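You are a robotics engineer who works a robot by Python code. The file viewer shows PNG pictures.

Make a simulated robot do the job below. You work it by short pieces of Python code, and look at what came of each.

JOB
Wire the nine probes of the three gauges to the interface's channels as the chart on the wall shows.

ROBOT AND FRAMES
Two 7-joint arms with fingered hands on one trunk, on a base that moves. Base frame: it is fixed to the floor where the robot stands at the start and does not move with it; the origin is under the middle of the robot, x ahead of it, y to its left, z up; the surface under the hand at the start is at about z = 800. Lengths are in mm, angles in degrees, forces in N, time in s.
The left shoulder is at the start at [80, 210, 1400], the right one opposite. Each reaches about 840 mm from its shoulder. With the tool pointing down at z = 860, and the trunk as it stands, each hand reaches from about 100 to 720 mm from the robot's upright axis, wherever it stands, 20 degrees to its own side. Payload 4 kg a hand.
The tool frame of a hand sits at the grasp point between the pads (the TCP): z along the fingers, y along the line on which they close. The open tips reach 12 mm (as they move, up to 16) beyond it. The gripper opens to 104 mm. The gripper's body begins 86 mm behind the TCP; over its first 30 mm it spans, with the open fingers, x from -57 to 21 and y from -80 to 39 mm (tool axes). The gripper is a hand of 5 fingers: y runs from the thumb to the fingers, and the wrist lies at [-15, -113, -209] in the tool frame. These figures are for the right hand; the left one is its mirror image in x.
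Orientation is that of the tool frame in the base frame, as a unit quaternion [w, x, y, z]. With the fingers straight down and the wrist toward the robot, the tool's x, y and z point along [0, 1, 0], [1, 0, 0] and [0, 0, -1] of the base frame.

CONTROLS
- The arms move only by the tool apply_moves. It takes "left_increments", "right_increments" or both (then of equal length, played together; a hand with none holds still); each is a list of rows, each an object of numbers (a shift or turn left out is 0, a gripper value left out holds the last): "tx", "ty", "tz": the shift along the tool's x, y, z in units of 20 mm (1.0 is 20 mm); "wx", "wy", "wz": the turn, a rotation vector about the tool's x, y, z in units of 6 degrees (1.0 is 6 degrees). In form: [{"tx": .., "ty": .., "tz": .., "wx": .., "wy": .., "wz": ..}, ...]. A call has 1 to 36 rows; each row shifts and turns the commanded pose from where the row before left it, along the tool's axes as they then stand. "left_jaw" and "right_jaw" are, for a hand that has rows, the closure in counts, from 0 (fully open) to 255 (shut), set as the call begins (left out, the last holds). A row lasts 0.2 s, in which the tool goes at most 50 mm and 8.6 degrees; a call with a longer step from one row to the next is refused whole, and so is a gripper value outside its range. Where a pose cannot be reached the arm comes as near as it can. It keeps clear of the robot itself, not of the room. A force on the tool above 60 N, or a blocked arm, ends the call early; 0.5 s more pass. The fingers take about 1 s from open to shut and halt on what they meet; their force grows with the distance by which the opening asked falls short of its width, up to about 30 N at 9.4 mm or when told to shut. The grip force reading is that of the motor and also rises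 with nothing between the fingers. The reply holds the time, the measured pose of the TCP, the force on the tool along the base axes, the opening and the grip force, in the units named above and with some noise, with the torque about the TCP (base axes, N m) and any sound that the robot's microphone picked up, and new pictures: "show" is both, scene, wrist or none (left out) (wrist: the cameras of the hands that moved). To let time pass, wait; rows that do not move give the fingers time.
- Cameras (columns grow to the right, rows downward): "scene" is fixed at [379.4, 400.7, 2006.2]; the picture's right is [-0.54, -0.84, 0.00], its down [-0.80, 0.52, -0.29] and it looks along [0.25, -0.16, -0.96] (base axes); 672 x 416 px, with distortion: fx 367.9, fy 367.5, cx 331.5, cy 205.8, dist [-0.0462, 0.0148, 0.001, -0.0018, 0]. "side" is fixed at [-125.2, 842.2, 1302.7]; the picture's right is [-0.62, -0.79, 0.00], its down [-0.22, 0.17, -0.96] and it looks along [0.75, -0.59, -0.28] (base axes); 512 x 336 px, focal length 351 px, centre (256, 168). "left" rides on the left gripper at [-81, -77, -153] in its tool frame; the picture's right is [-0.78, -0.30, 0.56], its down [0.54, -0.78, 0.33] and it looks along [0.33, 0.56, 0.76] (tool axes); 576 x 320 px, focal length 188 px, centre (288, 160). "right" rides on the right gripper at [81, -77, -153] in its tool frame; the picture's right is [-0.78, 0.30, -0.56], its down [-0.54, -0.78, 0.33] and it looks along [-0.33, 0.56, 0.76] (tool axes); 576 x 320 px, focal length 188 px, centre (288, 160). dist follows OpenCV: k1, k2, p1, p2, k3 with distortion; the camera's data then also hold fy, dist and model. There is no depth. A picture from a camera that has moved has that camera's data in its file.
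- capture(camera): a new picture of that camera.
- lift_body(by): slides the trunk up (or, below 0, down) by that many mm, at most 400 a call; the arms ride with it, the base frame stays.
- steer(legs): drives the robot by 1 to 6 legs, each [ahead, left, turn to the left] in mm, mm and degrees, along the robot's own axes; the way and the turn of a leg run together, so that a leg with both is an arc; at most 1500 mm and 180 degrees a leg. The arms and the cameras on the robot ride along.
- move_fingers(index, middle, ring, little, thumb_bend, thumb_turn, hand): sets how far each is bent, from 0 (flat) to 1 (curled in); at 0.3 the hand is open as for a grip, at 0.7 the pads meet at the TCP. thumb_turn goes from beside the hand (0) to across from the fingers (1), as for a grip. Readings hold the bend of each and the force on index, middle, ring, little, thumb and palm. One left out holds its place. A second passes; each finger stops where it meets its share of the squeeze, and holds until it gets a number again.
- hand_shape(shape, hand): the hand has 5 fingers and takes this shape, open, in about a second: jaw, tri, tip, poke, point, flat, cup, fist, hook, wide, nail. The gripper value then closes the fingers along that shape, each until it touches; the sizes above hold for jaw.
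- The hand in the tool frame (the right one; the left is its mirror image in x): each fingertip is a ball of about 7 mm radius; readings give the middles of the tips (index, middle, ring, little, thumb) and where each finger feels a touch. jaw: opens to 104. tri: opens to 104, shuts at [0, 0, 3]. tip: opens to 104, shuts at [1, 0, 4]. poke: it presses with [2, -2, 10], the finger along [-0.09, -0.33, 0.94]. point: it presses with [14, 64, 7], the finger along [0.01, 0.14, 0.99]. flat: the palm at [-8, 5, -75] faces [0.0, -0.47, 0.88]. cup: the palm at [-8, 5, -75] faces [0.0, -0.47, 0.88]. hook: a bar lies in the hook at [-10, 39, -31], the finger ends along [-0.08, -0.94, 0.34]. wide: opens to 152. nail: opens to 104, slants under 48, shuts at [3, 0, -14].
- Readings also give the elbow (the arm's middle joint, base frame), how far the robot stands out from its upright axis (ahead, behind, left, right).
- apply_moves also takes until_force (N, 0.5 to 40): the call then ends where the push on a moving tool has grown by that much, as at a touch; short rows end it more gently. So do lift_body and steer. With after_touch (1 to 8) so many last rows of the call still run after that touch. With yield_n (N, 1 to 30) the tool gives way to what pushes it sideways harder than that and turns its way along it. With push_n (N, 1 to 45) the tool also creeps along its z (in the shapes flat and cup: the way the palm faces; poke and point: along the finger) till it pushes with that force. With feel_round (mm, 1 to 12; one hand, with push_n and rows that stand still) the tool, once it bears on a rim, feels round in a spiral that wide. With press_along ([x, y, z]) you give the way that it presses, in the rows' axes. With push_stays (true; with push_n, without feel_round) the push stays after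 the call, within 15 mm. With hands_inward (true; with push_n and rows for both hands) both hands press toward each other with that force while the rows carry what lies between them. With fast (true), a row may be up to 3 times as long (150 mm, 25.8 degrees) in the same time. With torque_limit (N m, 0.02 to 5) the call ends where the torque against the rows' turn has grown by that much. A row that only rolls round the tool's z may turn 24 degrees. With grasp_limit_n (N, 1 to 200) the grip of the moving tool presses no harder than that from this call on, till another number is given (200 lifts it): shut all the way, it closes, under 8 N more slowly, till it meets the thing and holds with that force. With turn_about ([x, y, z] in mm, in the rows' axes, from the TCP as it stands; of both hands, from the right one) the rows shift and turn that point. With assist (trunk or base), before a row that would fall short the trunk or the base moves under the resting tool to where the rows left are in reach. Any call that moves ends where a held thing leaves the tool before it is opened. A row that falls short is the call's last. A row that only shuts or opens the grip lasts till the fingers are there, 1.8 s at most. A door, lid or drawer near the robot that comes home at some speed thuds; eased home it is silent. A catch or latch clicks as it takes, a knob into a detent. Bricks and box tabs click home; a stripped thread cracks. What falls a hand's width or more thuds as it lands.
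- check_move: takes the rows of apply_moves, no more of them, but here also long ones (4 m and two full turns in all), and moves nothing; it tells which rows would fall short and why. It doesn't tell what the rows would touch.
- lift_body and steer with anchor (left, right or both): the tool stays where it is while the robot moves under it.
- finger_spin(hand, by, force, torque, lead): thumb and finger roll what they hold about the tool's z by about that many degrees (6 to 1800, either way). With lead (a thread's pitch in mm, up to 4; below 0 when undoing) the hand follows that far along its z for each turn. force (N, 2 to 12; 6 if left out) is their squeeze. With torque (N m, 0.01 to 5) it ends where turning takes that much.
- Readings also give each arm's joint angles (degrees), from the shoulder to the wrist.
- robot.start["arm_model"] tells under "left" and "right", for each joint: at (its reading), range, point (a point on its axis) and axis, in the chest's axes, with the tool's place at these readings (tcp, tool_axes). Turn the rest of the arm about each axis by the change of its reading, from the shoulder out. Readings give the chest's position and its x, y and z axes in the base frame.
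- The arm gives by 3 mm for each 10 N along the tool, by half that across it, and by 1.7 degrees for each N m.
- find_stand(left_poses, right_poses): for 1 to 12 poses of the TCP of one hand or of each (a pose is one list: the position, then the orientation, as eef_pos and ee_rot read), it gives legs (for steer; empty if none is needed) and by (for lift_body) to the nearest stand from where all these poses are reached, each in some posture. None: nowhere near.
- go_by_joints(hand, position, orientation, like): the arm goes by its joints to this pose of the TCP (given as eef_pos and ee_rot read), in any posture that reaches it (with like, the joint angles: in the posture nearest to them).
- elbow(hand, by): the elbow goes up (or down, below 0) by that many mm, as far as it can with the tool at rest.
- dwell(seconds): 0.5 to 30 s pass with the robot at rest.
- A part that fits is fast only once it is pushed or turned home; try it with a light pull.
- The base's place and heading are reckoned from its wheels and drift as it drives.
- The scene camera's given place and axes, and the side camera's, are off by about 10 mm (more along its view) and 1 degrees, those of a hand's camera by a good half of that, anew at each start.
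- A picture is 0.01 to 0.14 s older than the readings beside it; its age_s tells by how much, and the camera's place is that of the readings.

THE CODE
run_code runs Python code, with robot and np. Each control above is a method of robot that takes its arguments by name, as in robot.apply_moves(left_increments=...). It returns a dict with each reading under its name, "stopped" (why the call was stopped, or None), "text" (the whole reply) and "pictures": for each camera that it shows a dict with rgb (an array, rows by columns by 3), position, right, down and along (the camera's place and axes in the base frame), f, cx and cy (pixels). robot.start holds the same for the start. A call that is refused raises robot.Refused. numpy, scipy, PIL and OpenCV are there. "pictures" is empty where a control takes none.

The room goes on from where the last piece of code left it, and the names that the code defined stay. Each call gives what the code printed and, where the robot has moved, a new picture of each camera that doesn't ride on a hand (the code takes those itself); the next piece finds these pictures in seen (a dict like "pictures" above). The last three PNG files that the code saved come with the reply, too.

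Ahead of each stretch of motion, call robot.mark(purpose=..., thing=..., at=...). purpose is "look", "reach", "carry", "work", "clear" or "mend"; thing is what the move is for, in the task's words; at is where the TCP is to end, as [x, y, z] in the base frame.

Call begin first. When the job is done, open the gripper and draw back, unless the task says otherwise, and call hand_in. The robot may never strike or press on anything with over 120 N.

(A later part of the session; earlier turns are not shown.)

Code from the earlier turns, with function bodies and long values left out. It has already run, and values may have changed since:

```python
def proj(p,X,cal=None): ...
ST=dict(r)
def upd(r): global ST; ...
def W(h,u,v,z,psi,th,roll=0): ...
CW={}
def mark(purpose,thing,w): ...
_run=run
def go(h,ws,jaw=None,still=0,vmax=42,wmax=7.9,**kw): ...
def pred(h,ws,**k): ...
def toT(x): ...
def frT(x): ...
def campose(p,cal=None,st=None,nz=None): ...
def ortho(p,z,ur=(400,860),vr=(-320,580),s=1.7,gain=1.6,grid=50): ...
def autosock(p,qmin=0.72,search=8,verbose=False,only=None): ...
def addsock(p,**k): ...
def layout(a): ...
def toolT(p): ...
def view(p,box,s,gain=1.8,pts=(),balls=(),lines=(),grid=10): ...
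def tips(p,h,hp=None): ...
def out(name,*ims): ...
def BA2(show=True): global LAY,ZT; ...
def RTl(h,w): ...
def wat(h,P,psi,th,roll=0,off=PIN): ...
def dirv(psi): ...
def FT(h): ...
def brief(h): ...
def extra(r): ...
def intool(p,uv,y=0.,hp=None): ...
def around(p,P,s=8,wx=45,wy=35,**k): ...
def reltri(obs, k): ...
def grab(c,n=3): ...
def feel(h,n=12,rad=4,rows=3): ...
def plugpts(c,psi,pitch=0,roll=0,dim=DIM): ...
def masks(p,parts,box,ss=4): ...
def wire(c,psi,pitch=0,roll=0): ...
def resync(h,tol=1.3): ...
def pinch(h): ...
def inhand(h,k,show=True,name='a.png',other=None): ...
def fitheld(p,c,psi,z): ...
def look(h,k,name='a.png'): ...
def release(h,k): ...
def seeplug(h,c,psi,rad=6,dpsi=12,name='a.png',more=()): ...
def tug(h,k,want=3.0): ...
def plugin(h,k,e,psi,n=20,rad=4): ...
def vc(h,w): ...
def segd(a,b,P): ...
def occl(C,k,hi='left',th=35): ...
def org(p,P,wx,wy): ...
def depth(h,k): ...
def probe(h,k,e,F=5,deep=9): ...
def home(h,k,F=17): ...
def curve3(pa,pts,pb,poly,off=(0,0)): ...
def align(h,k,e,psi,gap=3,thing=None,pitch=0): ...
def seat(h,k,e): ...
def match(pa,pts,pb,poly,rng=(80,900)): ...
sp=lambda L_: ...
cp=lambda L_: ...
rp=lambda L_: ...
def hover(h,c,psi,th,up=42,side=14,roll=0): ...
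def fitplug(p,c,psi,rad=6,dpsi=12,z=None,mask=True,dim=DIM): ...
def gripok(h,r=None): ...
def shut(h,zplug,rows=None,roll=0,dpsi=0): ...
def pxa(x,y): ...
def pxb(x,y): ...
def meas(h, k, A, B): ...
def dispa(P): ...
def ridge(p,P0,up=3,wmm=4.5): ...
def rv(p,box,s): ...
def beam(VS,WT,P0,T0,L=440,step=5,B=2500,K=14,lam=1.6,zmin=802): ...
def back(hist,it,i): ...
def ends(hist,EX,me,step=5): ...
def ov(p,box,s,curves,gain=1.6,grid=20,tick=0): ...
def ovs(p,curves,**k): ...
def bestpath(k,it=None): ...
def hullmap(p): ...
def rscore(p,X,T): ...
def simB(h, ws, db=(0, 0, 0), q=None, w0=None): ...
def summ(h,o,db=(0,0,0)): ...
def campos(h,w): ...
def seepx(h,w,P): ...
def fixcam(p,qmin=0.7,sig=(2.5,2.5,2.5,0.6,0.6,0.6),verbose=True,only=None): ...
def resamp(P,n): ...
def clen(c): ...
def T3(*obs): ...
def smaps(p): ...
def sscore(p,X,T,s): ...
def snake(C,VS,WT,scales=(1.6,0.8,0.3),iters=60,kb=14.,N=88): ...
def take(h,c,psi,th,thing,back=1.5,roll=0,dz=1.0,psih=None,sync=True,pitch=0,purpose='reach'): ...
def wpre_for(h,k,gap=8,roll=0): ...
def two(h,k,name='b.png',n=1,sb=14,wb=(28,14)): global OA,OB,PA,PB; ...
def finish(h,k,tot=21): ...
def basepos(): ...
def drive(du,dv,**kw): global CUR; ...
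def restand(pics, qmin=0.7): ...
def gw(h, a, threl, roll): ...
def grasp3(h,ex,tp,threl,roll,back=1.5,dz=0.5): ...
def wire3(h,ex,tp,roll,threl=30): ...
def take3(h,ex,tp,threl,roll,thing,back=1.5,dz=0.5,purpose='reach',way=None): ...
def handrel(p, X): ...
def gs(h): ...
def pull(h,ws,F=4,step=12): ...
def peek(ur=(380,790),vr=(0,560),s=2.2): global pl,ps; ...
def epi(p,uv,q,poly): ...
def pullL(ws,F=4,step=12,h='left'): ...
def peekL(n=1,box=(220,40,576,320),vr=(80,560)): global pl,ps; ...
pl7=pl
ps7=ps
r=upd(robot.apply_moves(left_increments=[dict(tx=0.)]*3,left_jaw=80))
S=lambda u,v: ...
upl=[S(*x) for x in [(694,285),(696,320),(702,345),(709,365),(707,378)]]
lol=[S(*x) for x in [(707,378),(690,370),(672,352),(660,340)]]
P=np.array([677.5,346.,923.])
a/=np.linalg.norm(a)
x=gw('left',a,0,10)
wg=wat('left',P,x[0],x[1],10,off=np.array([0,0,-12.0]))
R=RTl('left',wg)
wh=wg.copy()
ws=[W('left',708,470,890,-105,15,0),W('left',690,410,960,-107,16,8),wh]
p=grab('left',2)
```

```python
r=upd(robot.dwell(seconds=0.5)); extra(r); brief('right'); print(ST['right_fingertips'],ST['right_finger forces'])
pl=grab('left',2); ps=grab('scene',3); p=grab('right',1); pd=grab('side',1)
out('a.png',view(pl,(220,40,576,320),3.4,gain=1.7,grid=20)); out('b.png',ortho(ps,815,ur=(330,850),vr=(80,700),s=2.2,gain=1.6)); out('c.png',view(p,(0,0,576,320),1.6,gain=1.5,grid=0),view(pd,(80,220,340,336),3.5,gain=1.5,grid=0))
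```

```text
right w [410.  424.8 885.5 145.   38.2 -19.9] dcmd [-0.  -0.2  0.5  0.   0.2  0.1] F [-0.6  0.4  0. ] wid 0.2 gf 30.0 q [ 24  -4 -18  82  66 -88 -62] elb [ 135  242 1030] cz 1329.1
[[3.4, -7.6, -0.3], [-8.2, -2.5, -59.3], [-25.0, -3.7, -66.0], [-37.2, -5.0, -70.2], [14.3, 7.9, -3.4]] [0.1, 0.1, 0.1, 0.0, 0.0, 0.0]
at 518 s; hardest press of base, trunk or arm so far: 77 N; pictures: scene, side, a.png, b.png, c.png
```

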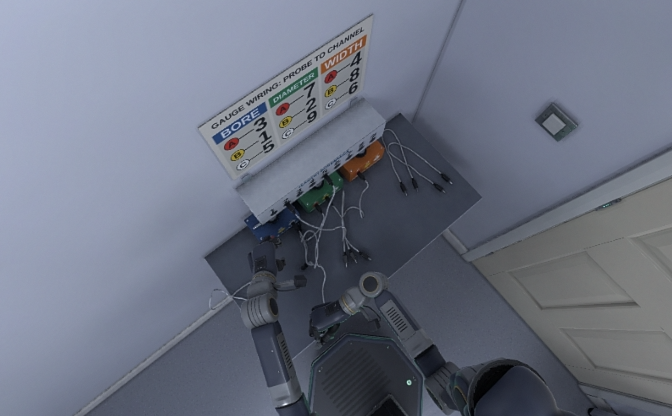

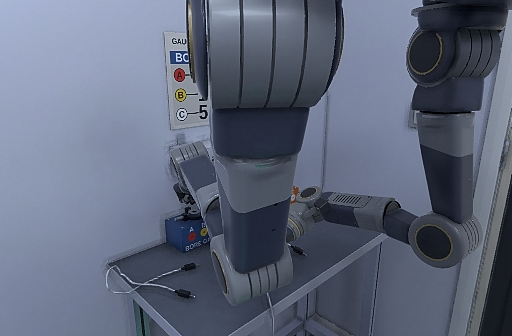

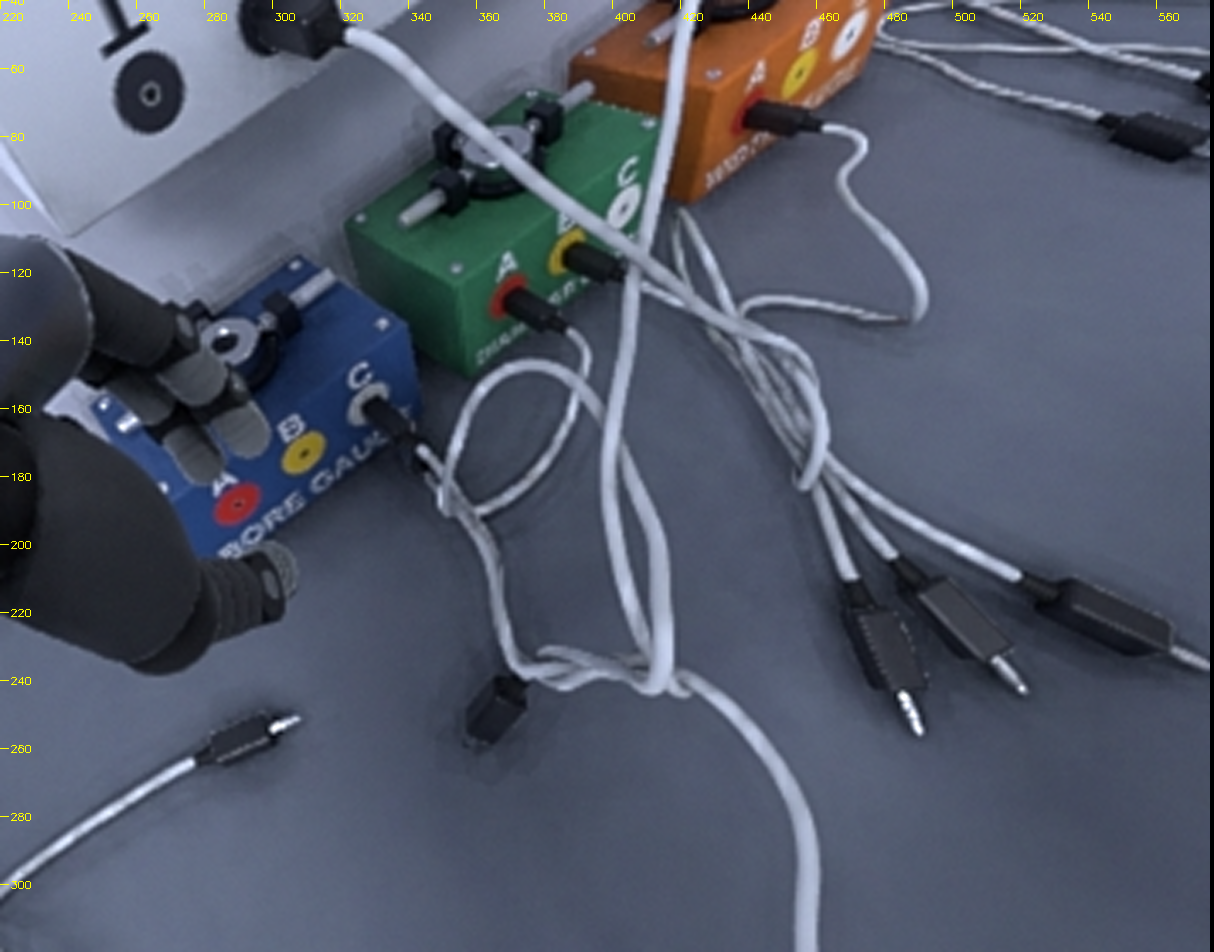

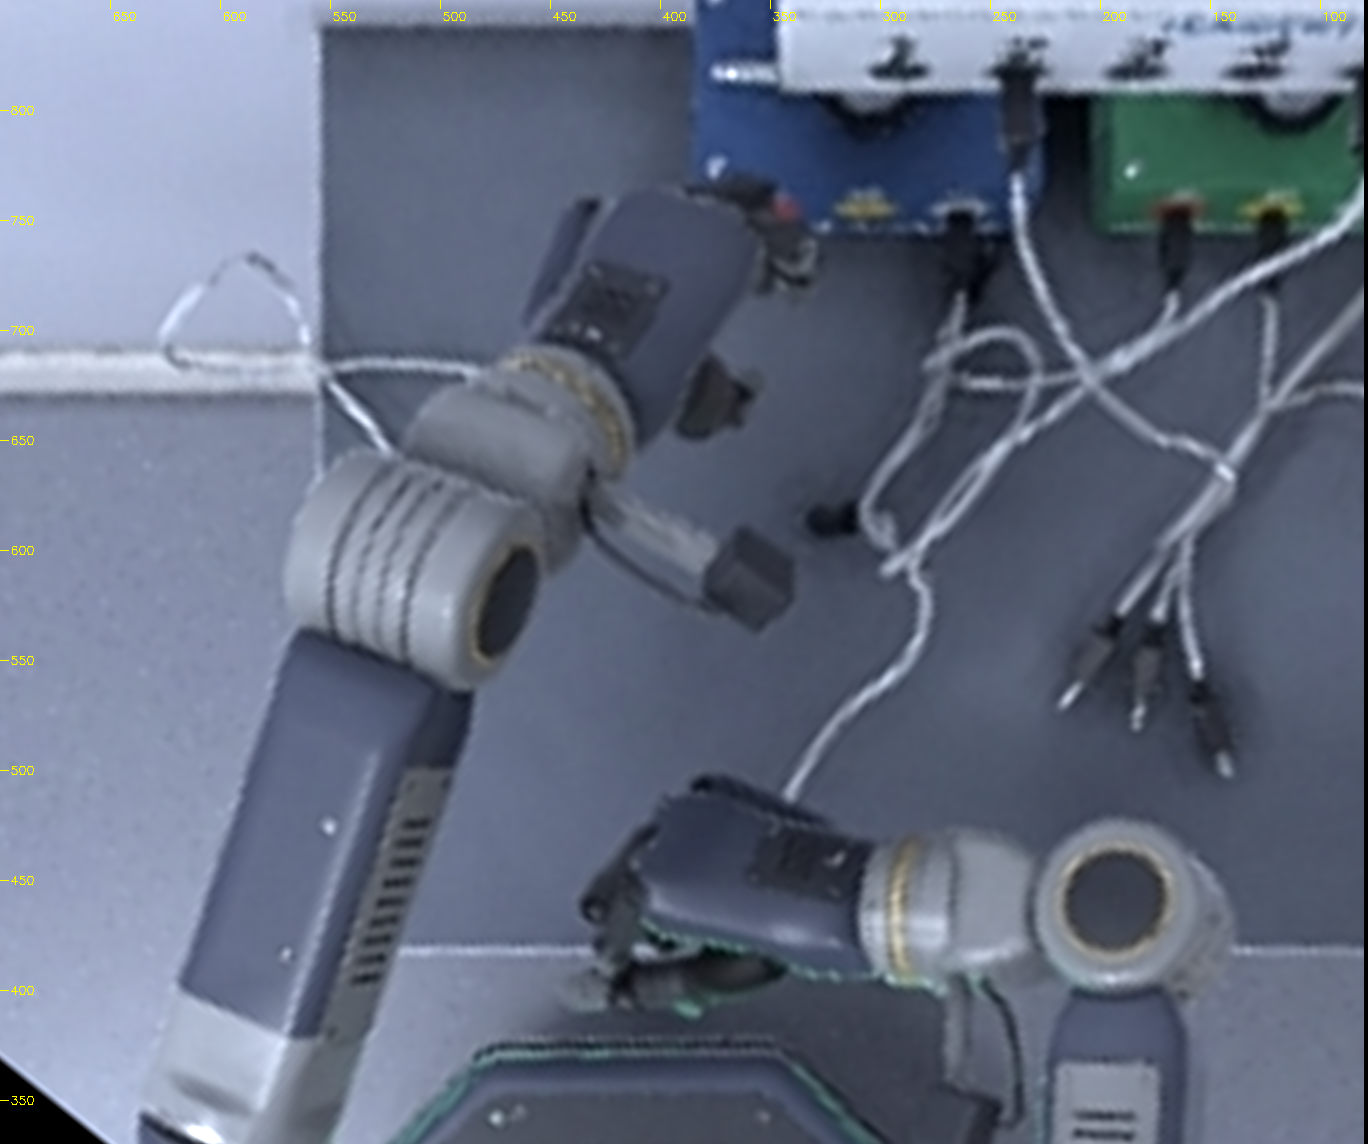

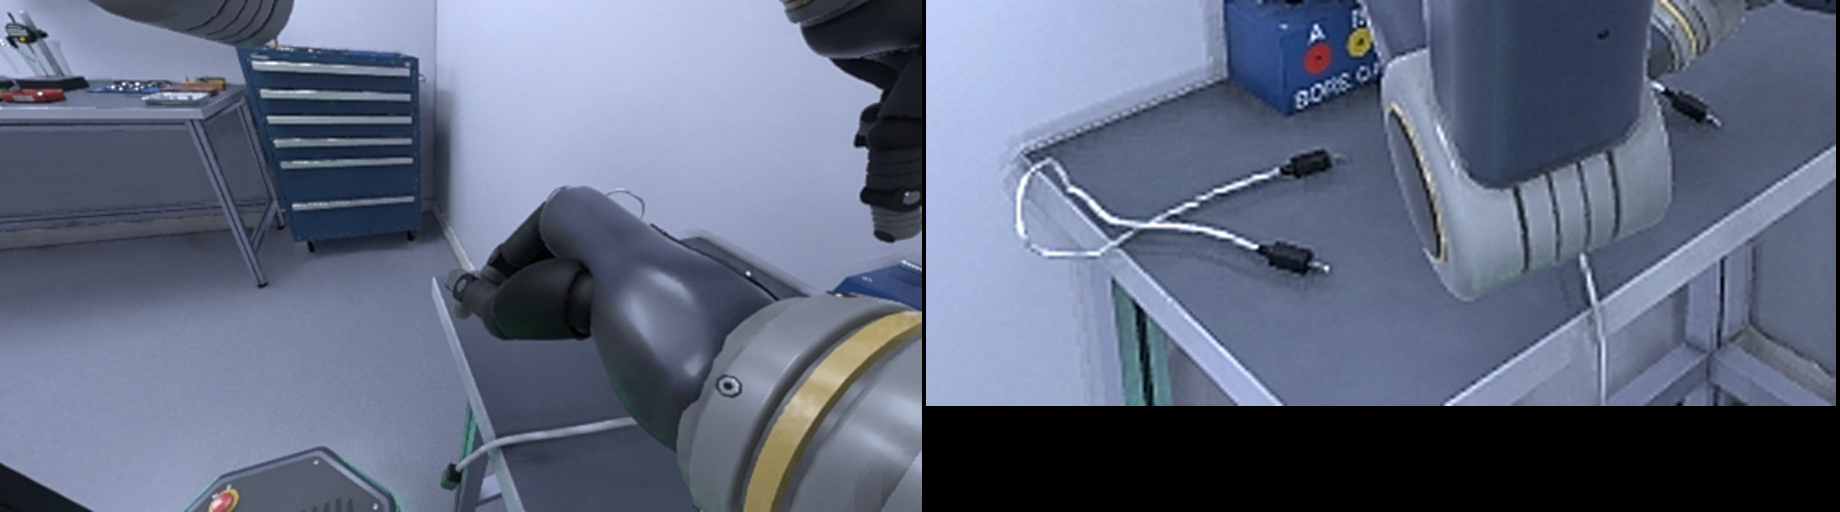

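```python
pl=grab('left',4); fixcam(pl); ps=grab('scene',8); pl8=pl; ps8=ps
out('a.png',view(ps8,(285,215,340,290),15,gain=1.6,grid=5),view(pl8,(335,130,435,265),8.5,gain=1.7,grid=10))
```

```text
left 5 nz [ 1.  -0.5  1.1  0.1  0.1  0.2] rms 0.05
at 518 s; hardest press of base, trunk or arm so far: 77 N; pictures: a.png
```

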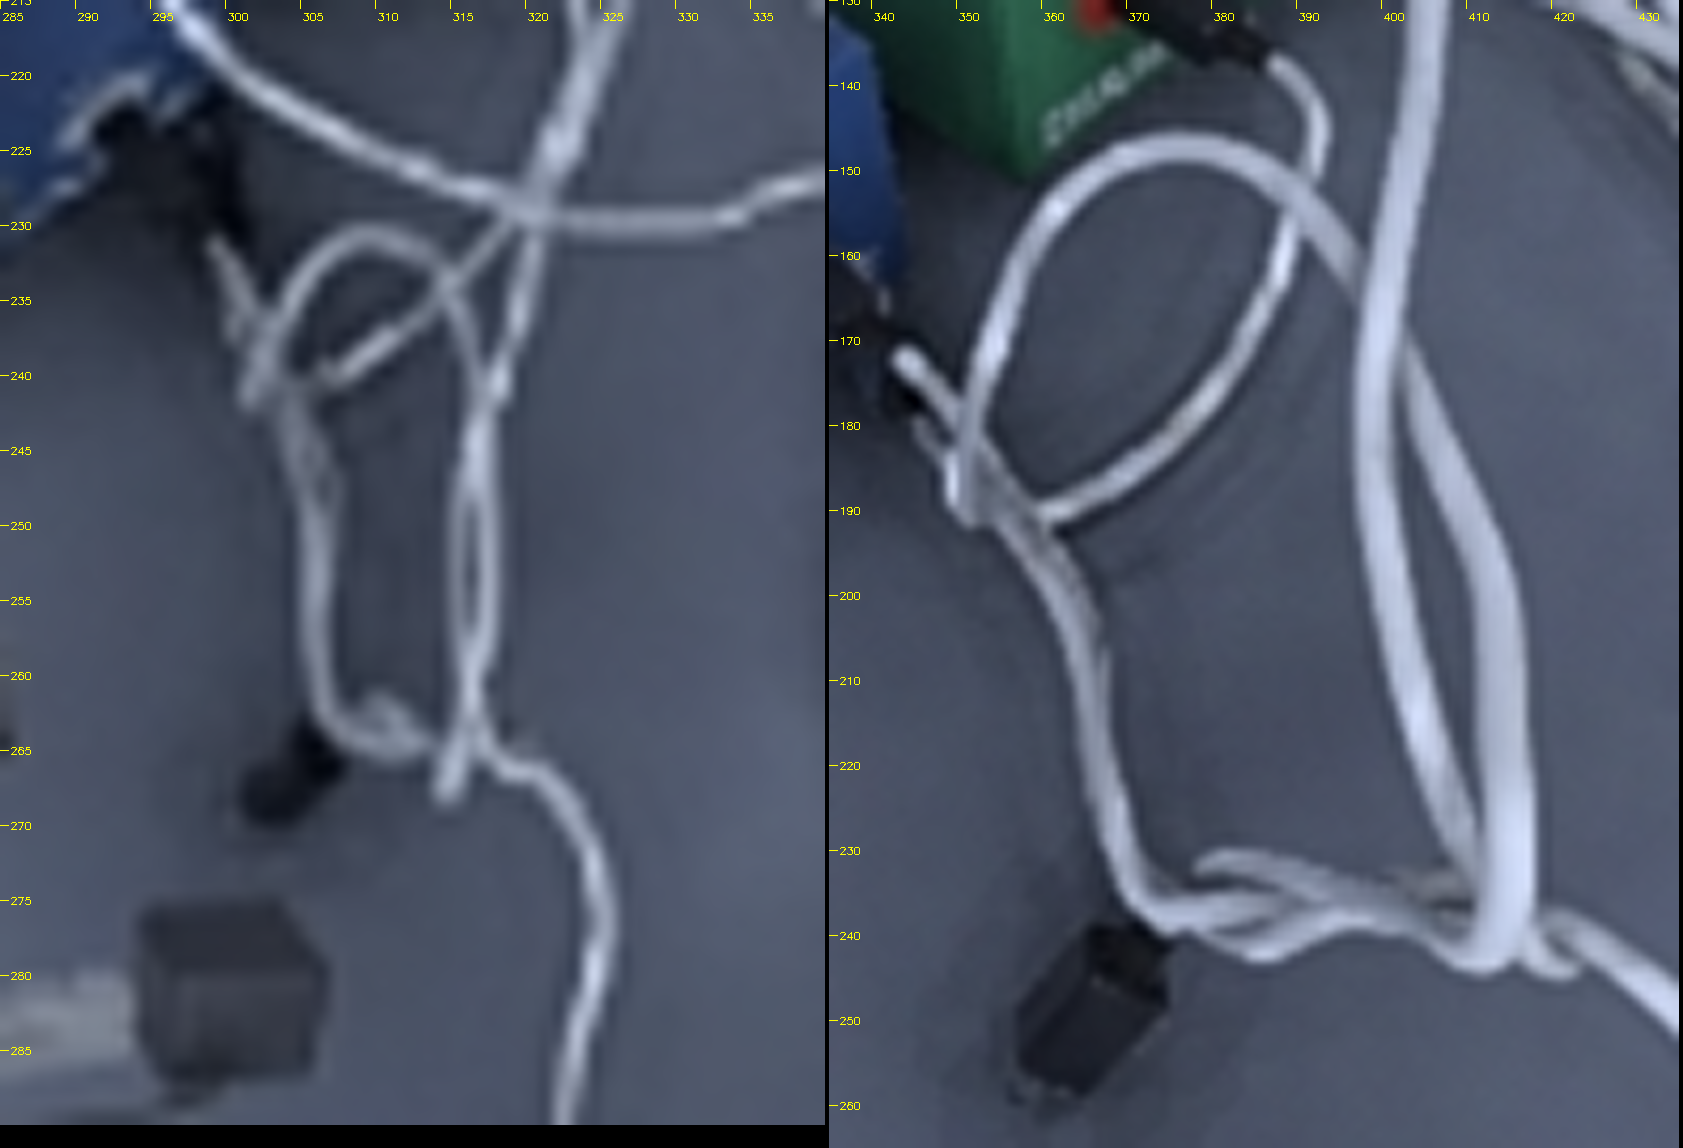

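```python
l3=[(309,230.5),(314,233.5),(316.5,240),(317.5,250),(317,258),(315.5,264),(314.5,268)]; l2=[(321,229),(319,238),(316,244),(315.3,252),(315.5,260),(316.5,265),(317,267)]
for uv in [(377,147),(393,156),(406,178),(413,197),(414.5,215),(414.5,230),(413,241)]: print('L3',uv,*epi(pl8,uv,ps8,l3))
for uv in [(402,150),(399,180),(402,205),(406,220),(411,232)]: print('L2',uv,*epi(pl8,uv,ps8,l2))
for uv in [(351,188),(354,170),(362,153)]: print('L3 riser',uv,*epi(pl8,uv,ps8,[(301,242),(303,236),(306,231.5),(309,230.5)]))
for uv in [(358,190),(364,205),(368,228),(374,237),(390,236),(405,238),(425,240)]: print('tw',uv,*epi(pl8,uv,ps8,[(302,238),(305,246),(305.5,255),(307,263),(311,264.5),(316,265),(321,267),(324,272)]))
print('Q2',T3((pl8,(370,240)),(ps8,(306,264))),T3((pl8,(360,258)),(ps8,(302,269))))
```

```text
L3 (377, 147) [666.8 242.1 913.5] 0.0
L3 (393, 156) [642.2 246.5 921.4] 0.0
L3 (406, 178) [615.4 262.4 925.6] 0.1
L3 (413, 197) [599.1 275.4 927.8] 0.1
L3 (414.5, 215) [588.6 287.5 926.9] 0.0
L3 (414.5, 230) [581.  297.7 927.2] 0.0
L3 (413, 241) [577.  303.4 921.1] 0.0
L2 (402, 150) [646.9 225.3 908.2] 0.0
L2 (399, 180) [618.2 268.  925.2] 0.0
L2 (402, 205) [603.6 280.5 911.3] 0.0
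L2 (406, 220) [593.4 287.6 905.9] 0.0
L2 (411, 232) [584.5 292.  901.9] 0.0
L3 riser (351, 188) [684.9 275.7 832.1] 0.0
L3 riser (354, 170) [686.3 264.2 868.2] 0.0
L3 riser (362, 153) [682.6 250.8 897.4] 0.0
tw (358, 190) [667.1 277.4 851.7] 0.0
tw (364, 205) [643.6 290.1 859.3] 0.0
tw (368, 228) [620.6 307.7 858.2] 0.1
tw (374, 237) [611.1 308.4 849.7] 0.0
tw (390, 236) [595.8 303.2 883.6] 0.1
tw (405, 238) [586.8 292.9 879.1] 0.0
tw (425, 240) [574.1 287.1 895.8] 0.0
[613.6 312.8 840.5] [np.float64(0.2), np.float64(0.1)]
[618.6 330.3 773.1] [np.float64(0.7), np.float64(0.3)]
Q2 [613.6 312.8 840.5] [618.6 330.3 773.1]
at 518 s; hardest press of base, trunk or arm so far: 77 N; pictures: none, as the robot has not moved
```

```python
resync('right'); wr=W('right',520,60,985,85,28,-12)
mark('clear','first loose lead',wr)
ws=[W('right',430,340,960,125,34,-18),W('right',470,170,985,100,30,-14),wr]; pred('right',ws)
go('right',ws,jaw=198)
P=np.array([588.,288.3,927.]); a=np.array([18.1,-22.3,4.]); a/=np.linalg.norm(a)
x=gw('left',a,0,5); print(x)
wg=wat('left',P,x[0],x[1],5,off=np.array([0,0,-6.5])); R=RTl('left',wg)
wh=wg.copy(); wh[:3]+=-R[:,2]*42-R[:,1]*8
resync('left'); ws=[W('left',625,330,972,-80,12,8),wh]; pred('left',ws)
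mark('mend','loop of the DIAMETER A lead, to draw its end out of the twist',wg)
go('left',ws,jaw=200)
p=grab('left',2); fixcam(p); q=grab('right',2); fixcam(q)
pts=[P,[599.1,275.4,927.8],[581.,297.7,927.2],[603.6,280.5,911.3],[593.4,287.6,905.9]]
out('a.png',around(p,P,6,70,60,gain=1.7,grid=20,pts=pts),around(q,P,7,60,50,gain=1.9,grid=20,pts=pts))
```

```text
pred right n 11 q [ 43.2  13.   13.5  93.7  50.9 -90.3 -36.6] err 0.0 minmargin 19 elb [ 209.6  199.2 1032.1] elb vmin 199 elb zmin 1028 wrist [ 362.8  -38.1 1135.1]
right w [521.1  61.3 987.1  84.9  28.1 -12.2] dcmd [ 1.1  1.3  2.1 -0.1  0.1 -0.2] F [-0.3 -1.1  0.4] wid 23.6 gf 0.1 q [ 45  13  12  94  52 -90 -36] elb [ 206  200 1033] cz 1329.8
[-50.2   8. ]
 pred left n 9 q [-64.6  46.9  18.8  49.8 -55.6 -87.1  91.4] err 0.0 minmargin 28 elb [ 253.2  459.8 1111. ] elb vmin 460 elb zmin 1057 wrist [ 447.8  234.9 1155.7]
left w [575.5 285.2 961.  -50.2   7.9   4.9] dcmd [-0.9  0.1 -0.3  0.  -0.  -0.1] F [0.9 0.3 0.3] wid 22.3 gf 0.1 q [-64  46  16  50 -54 -88  92] elb [ 256  465 1106] cz 1329.8
left 6 nz [ 1.   0.5 -0.4 -0.   0.1 -0.1] rms 0.06
right 10 nz [ 1.2 -0.5 -0.3  0.2  0.   0. ] rms 0.08
at 524 s; hardest press of base, trunk or arm so far: 77 N; pictures: scene, side, a.png
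```

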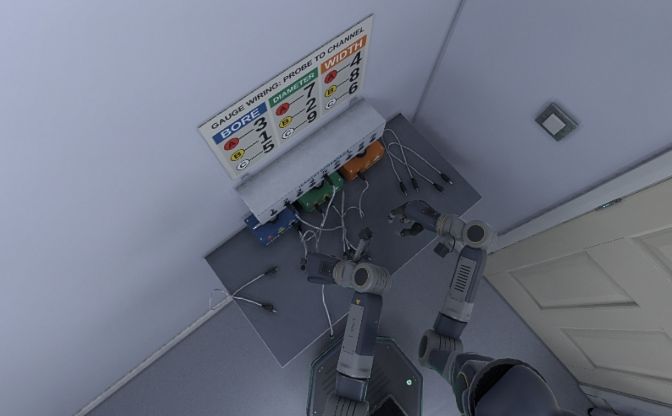

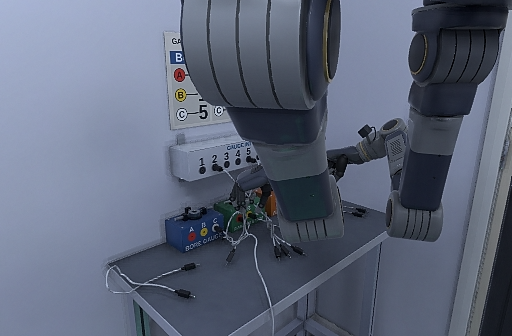

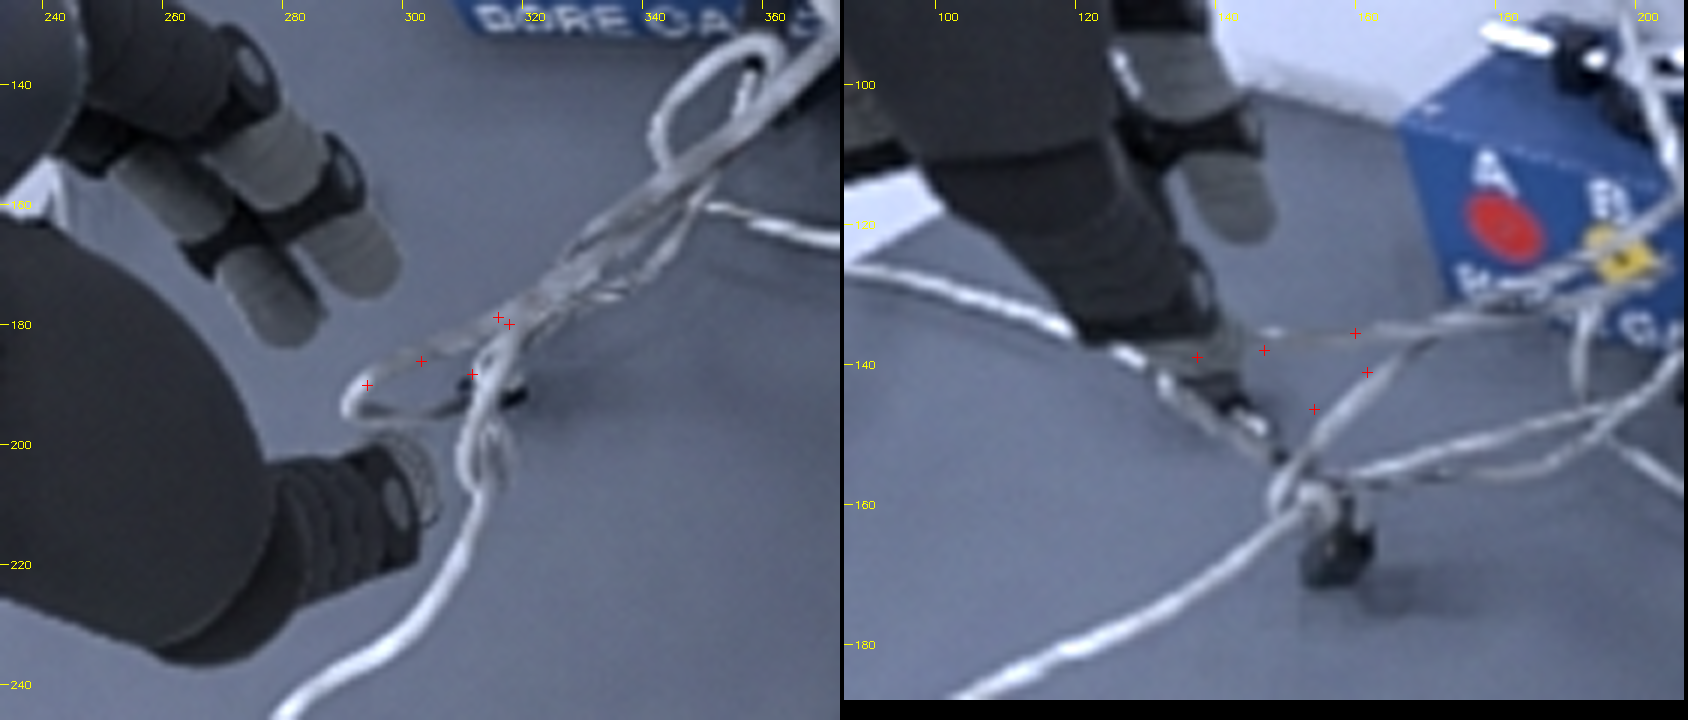

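```python
P=np.array([588.5,288.5,929.]); wg=wat('left',P,x[0],x[1],5,off=np.array([0,0,-9.0])); w0=CW['left']
r=_run('left',np.array([w0+(wg-w0)*s for s in (0.3,0.65,0.9,1)]))
r=upd(robot.apply_moves(left_increments=[dict(tx=0.)]*3,left_jaw=255)); extra(r)
p=grab('left',1); ia=view(p,(240,130,380,250),6,gain=1.8,grid=20)
r=pullL([W('left',585,325,925,-65,10,8),W('left',600,385,920,-85,12,12)]); peekL(box=(220,20,576,300)); out('a.png',ia)
```

```text
left w [590.2 288.2 919.4 -50.4   8.1   4.8] dcmd [ 0.3  0.2 -0.7 -0.1  0.1 -0.2] F [ 0.3  0.4 -0.2] wid 22.3 gf 0.0 q [-61  47  16  42 -54 -82  97] elb [ 266  470 1111] cz 1329.7
left w [600.1 385.2 919.1 -84.7  12.7  12.1] dcmd [ 0.1  0.2 -0.9  0.3  0.7  0.1] F [ 0.3  0.3 -1. ] wid 0.0 gf 30.4 q [-53  14  18  84 -31 -53  51] elb [ 201  603 1030] cz 1328.1
[0.0, 0.0, 0.1, 0.1, 0.1, 0.0] None
at 533 s; hardest press of base, trunk or arm so far: 77 N; pictures: scene, side, b.png, c.png, a.png
```

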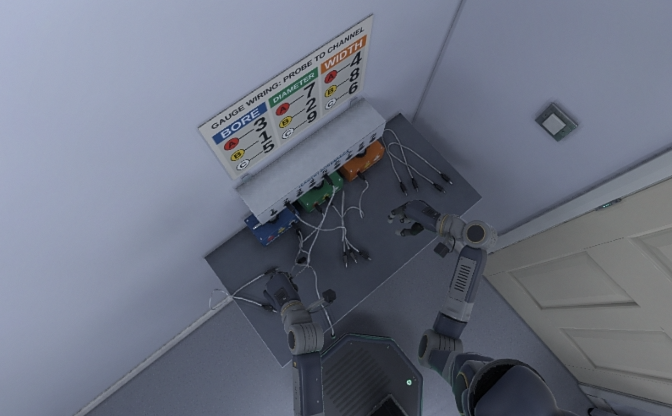

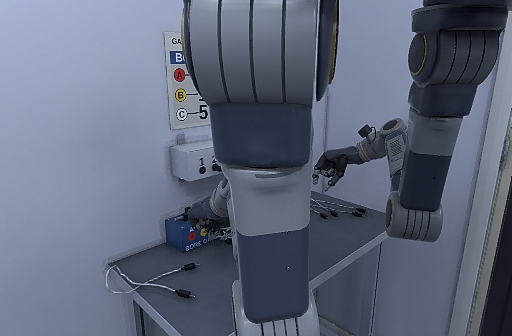

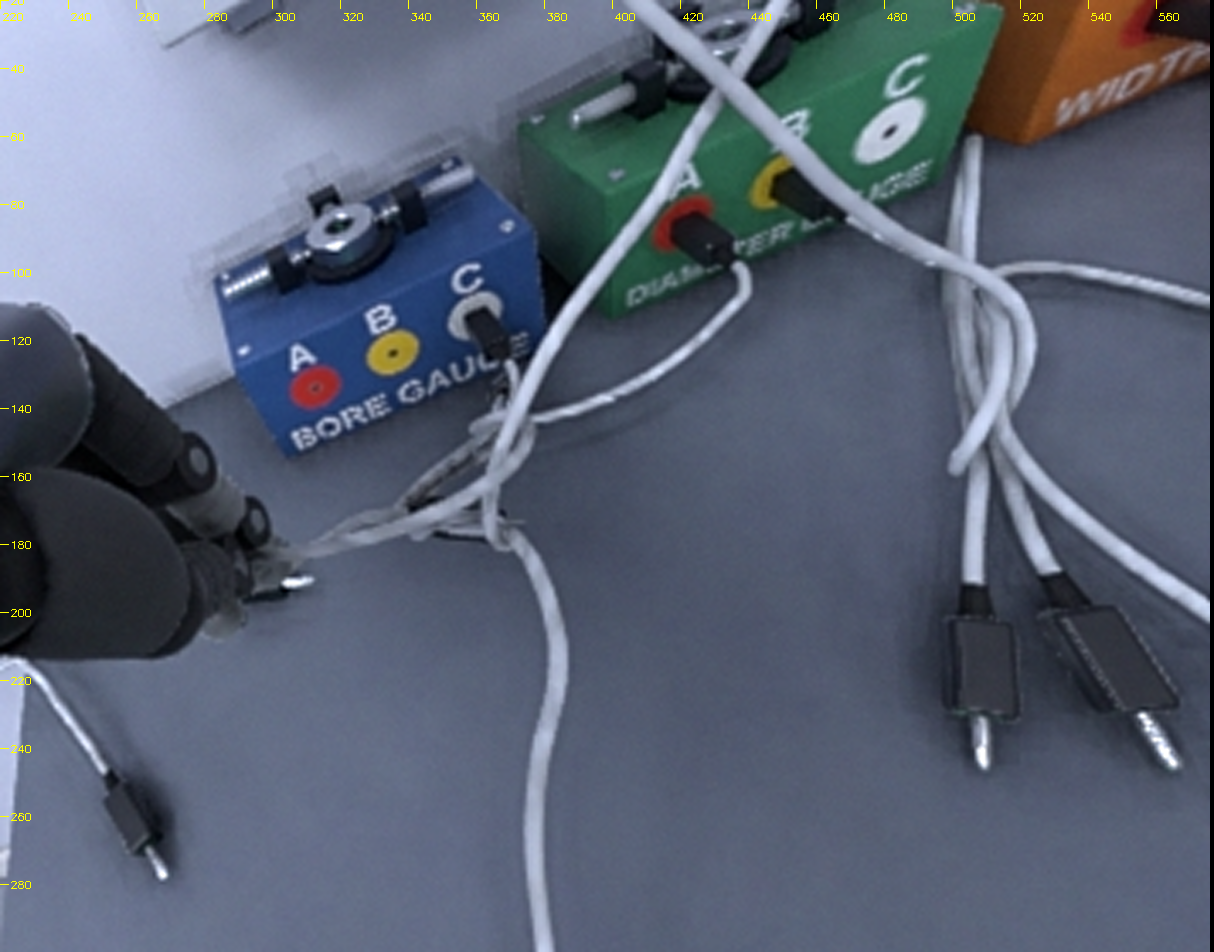

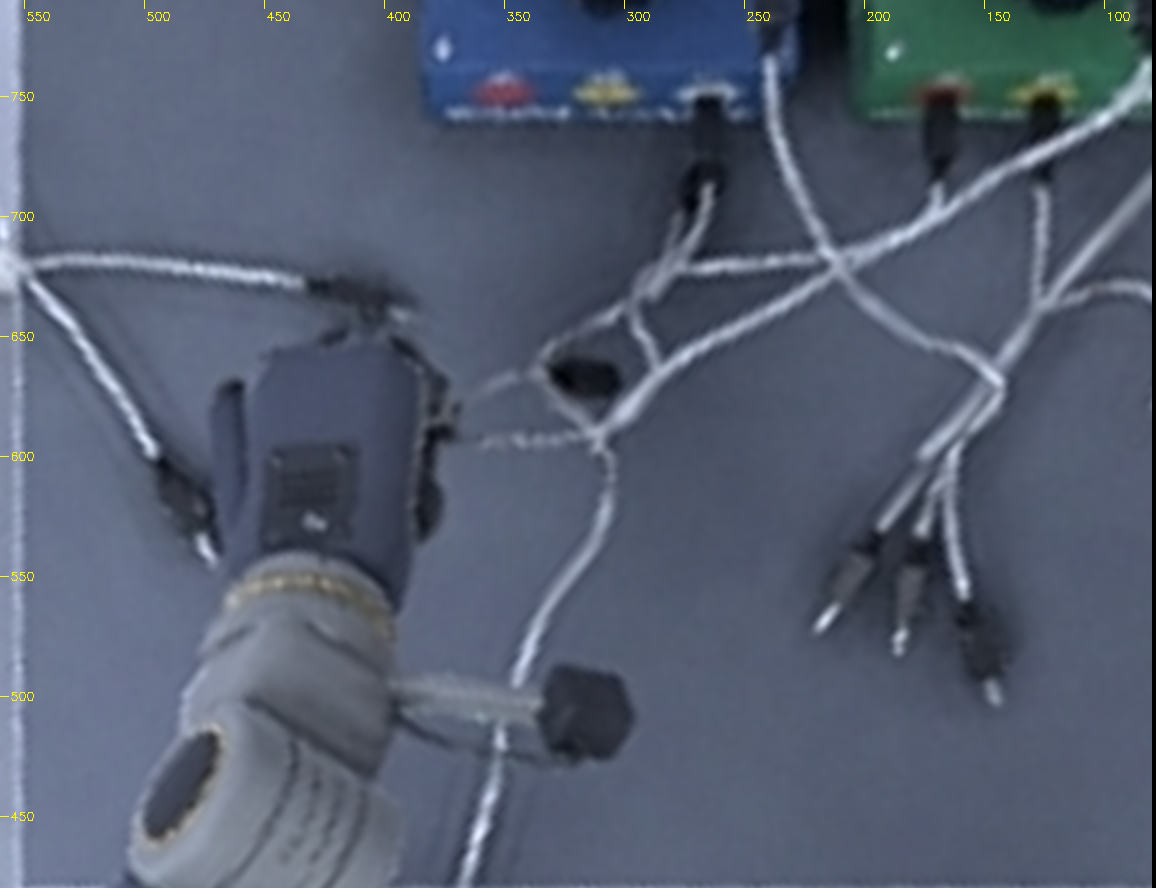

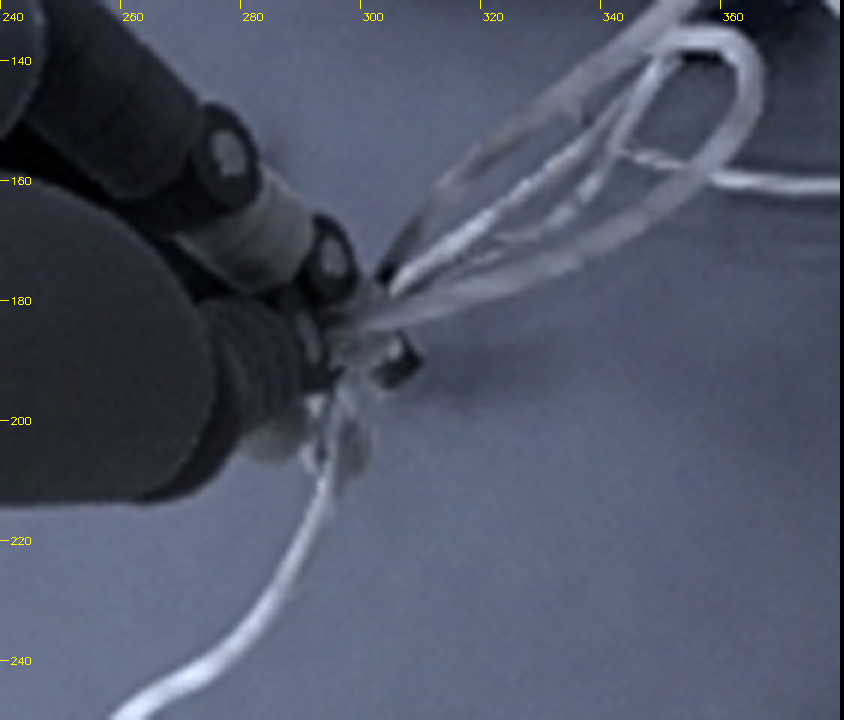

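```python
r=pullL([W('left',605,470,910,-92,12,15)],step=9); peekL(box=(220,0,576,260))
```

```text
> stopped in row 10 (left hand): the force on the tool changed by as much as was asked; the commanded pose now lies on the row's line, as far along as the tool got
left w [604.4 458.3 910.5 -91.2  12.1  14.9] dcmd [0. 0. 0. 0. 0. 0.] F [ 1.1 -3.  -0.3] wid 0.0 gf 30.1 q [-45   5  20  91 -14 -44  30] elb [ 175  642 1027] cz 1328.1
[0.0, 0.0, 0.1, 0.0, 0.0, 0.0] None
at 536 s; hardest press of base, trunk or arm so far: 77 N; pictures: scene, side, b.png, c.png
```

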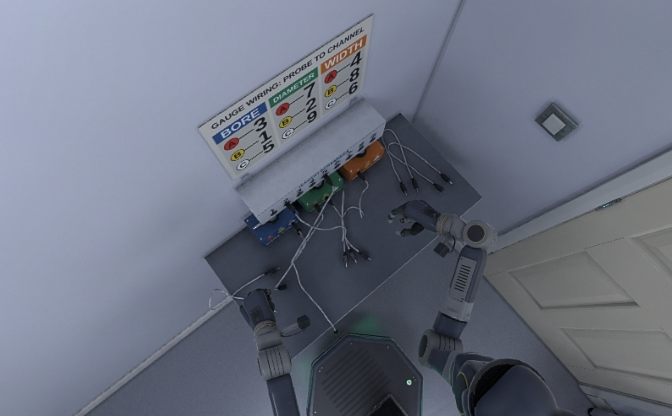

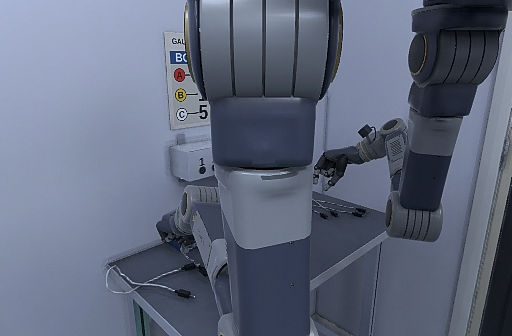

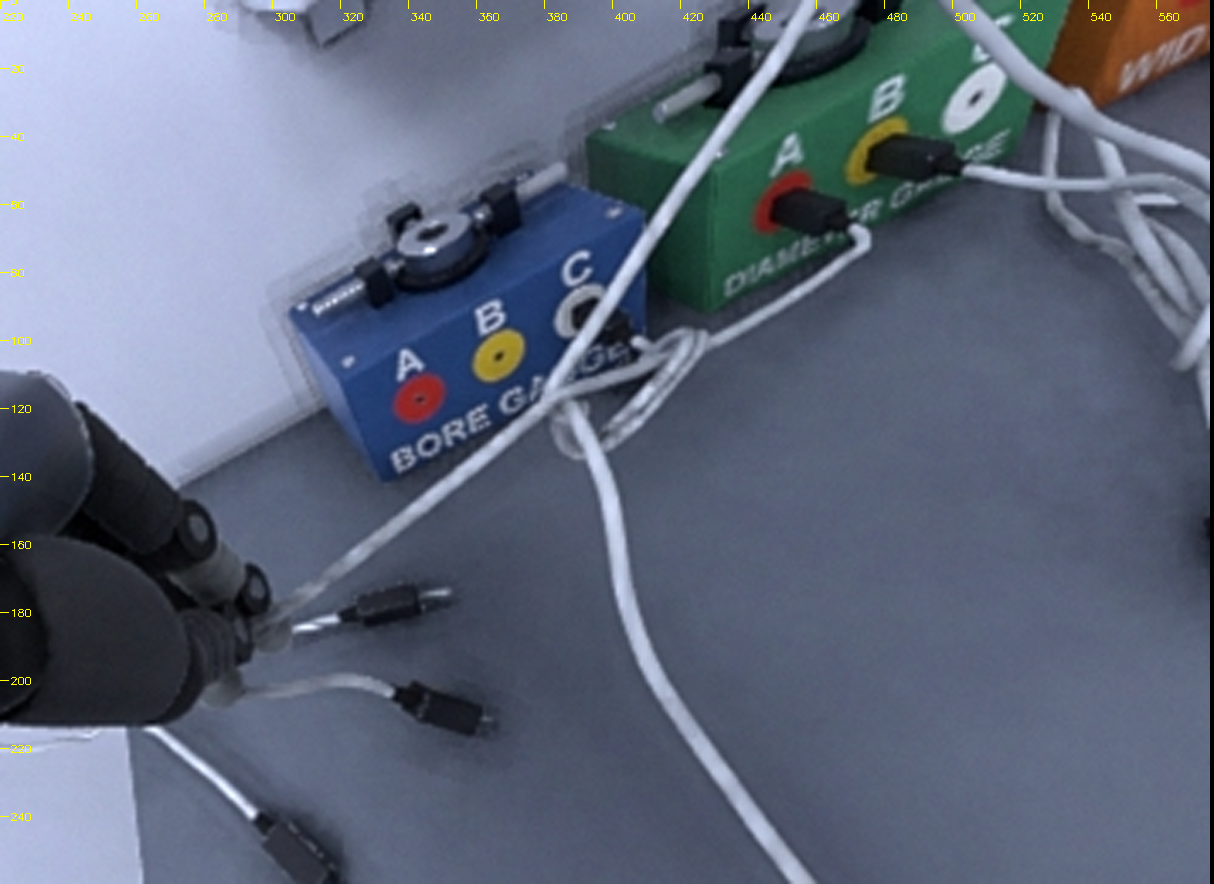

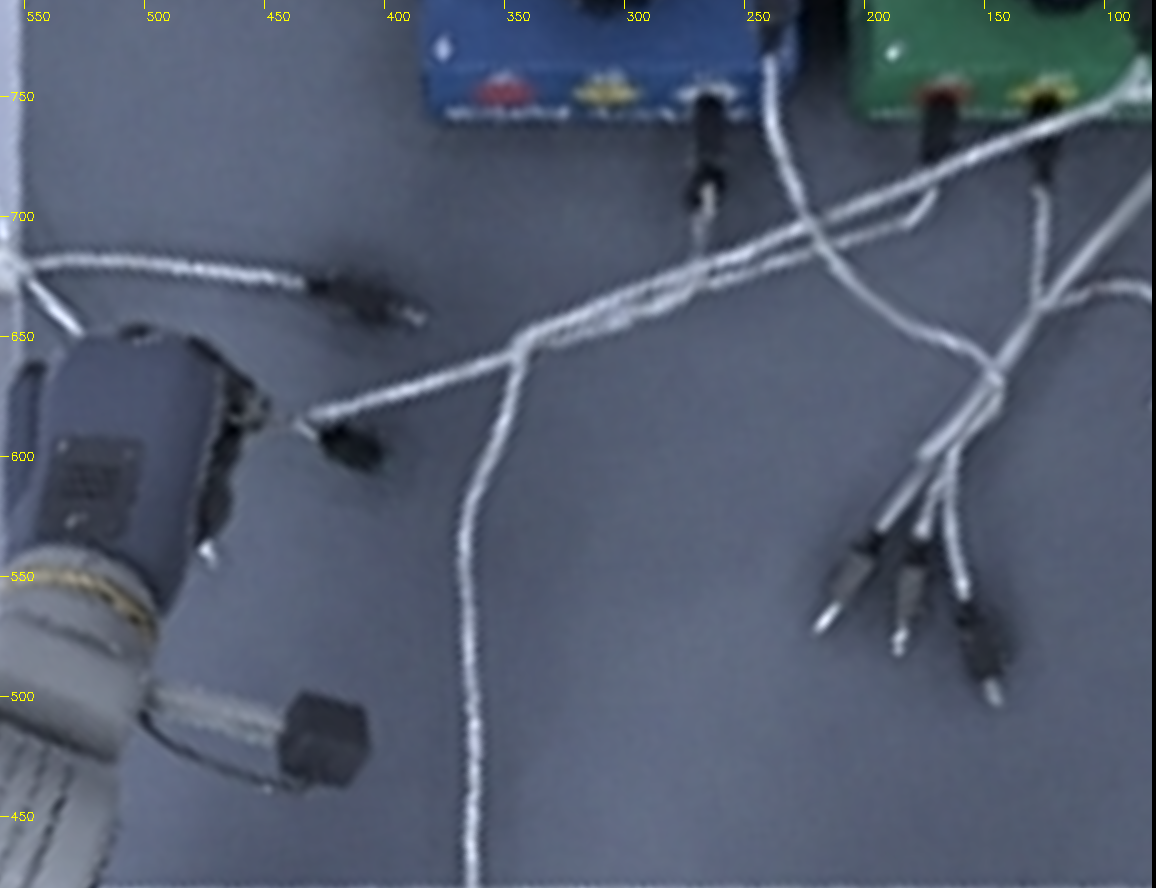

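```python
pl=grab('left',1); ps=grab('scene',2); pr=grab('right',1); pd=grab('side',1)
out('a.png',view(ps,(0,0,672,416),2,gain=1.5,grid=0))
out('b.png',view(pl,(0,0,576,320),2.4,gain=1.6,grid=0))
out('c.png',view(pr,(0,0,576,320),2.4,gain=1.6,grid=0))
brief('left');brief('right')
```

```text
left w [604.4 458.3 910.5 -91.2  12.1  14.9] dcmd [0. 0. 0. 0. 0. 0.] F [ 1.1 -3.  -0.3] wid 0.0 gf 30.1 q [-45   5  20  91 -14 -44  30] elb [ 175  642 1027] cz 1328.1
right w [521.   61.  987.3  84.9  28.1 -12.2] dcmd [ 1.   1.   2.3 -0.1  0.1 -0.2] F [ 0.1 -0.6  0.1] wid 23.6 gf 0.1 q [ 45  13  12  95  52 -91 -36] elb [ 205  203 1033] cz 1328.1
at 536 s; hardest press of base, trunk or arm so far: 77 N; pictures: a.png, b.png, c.png
```

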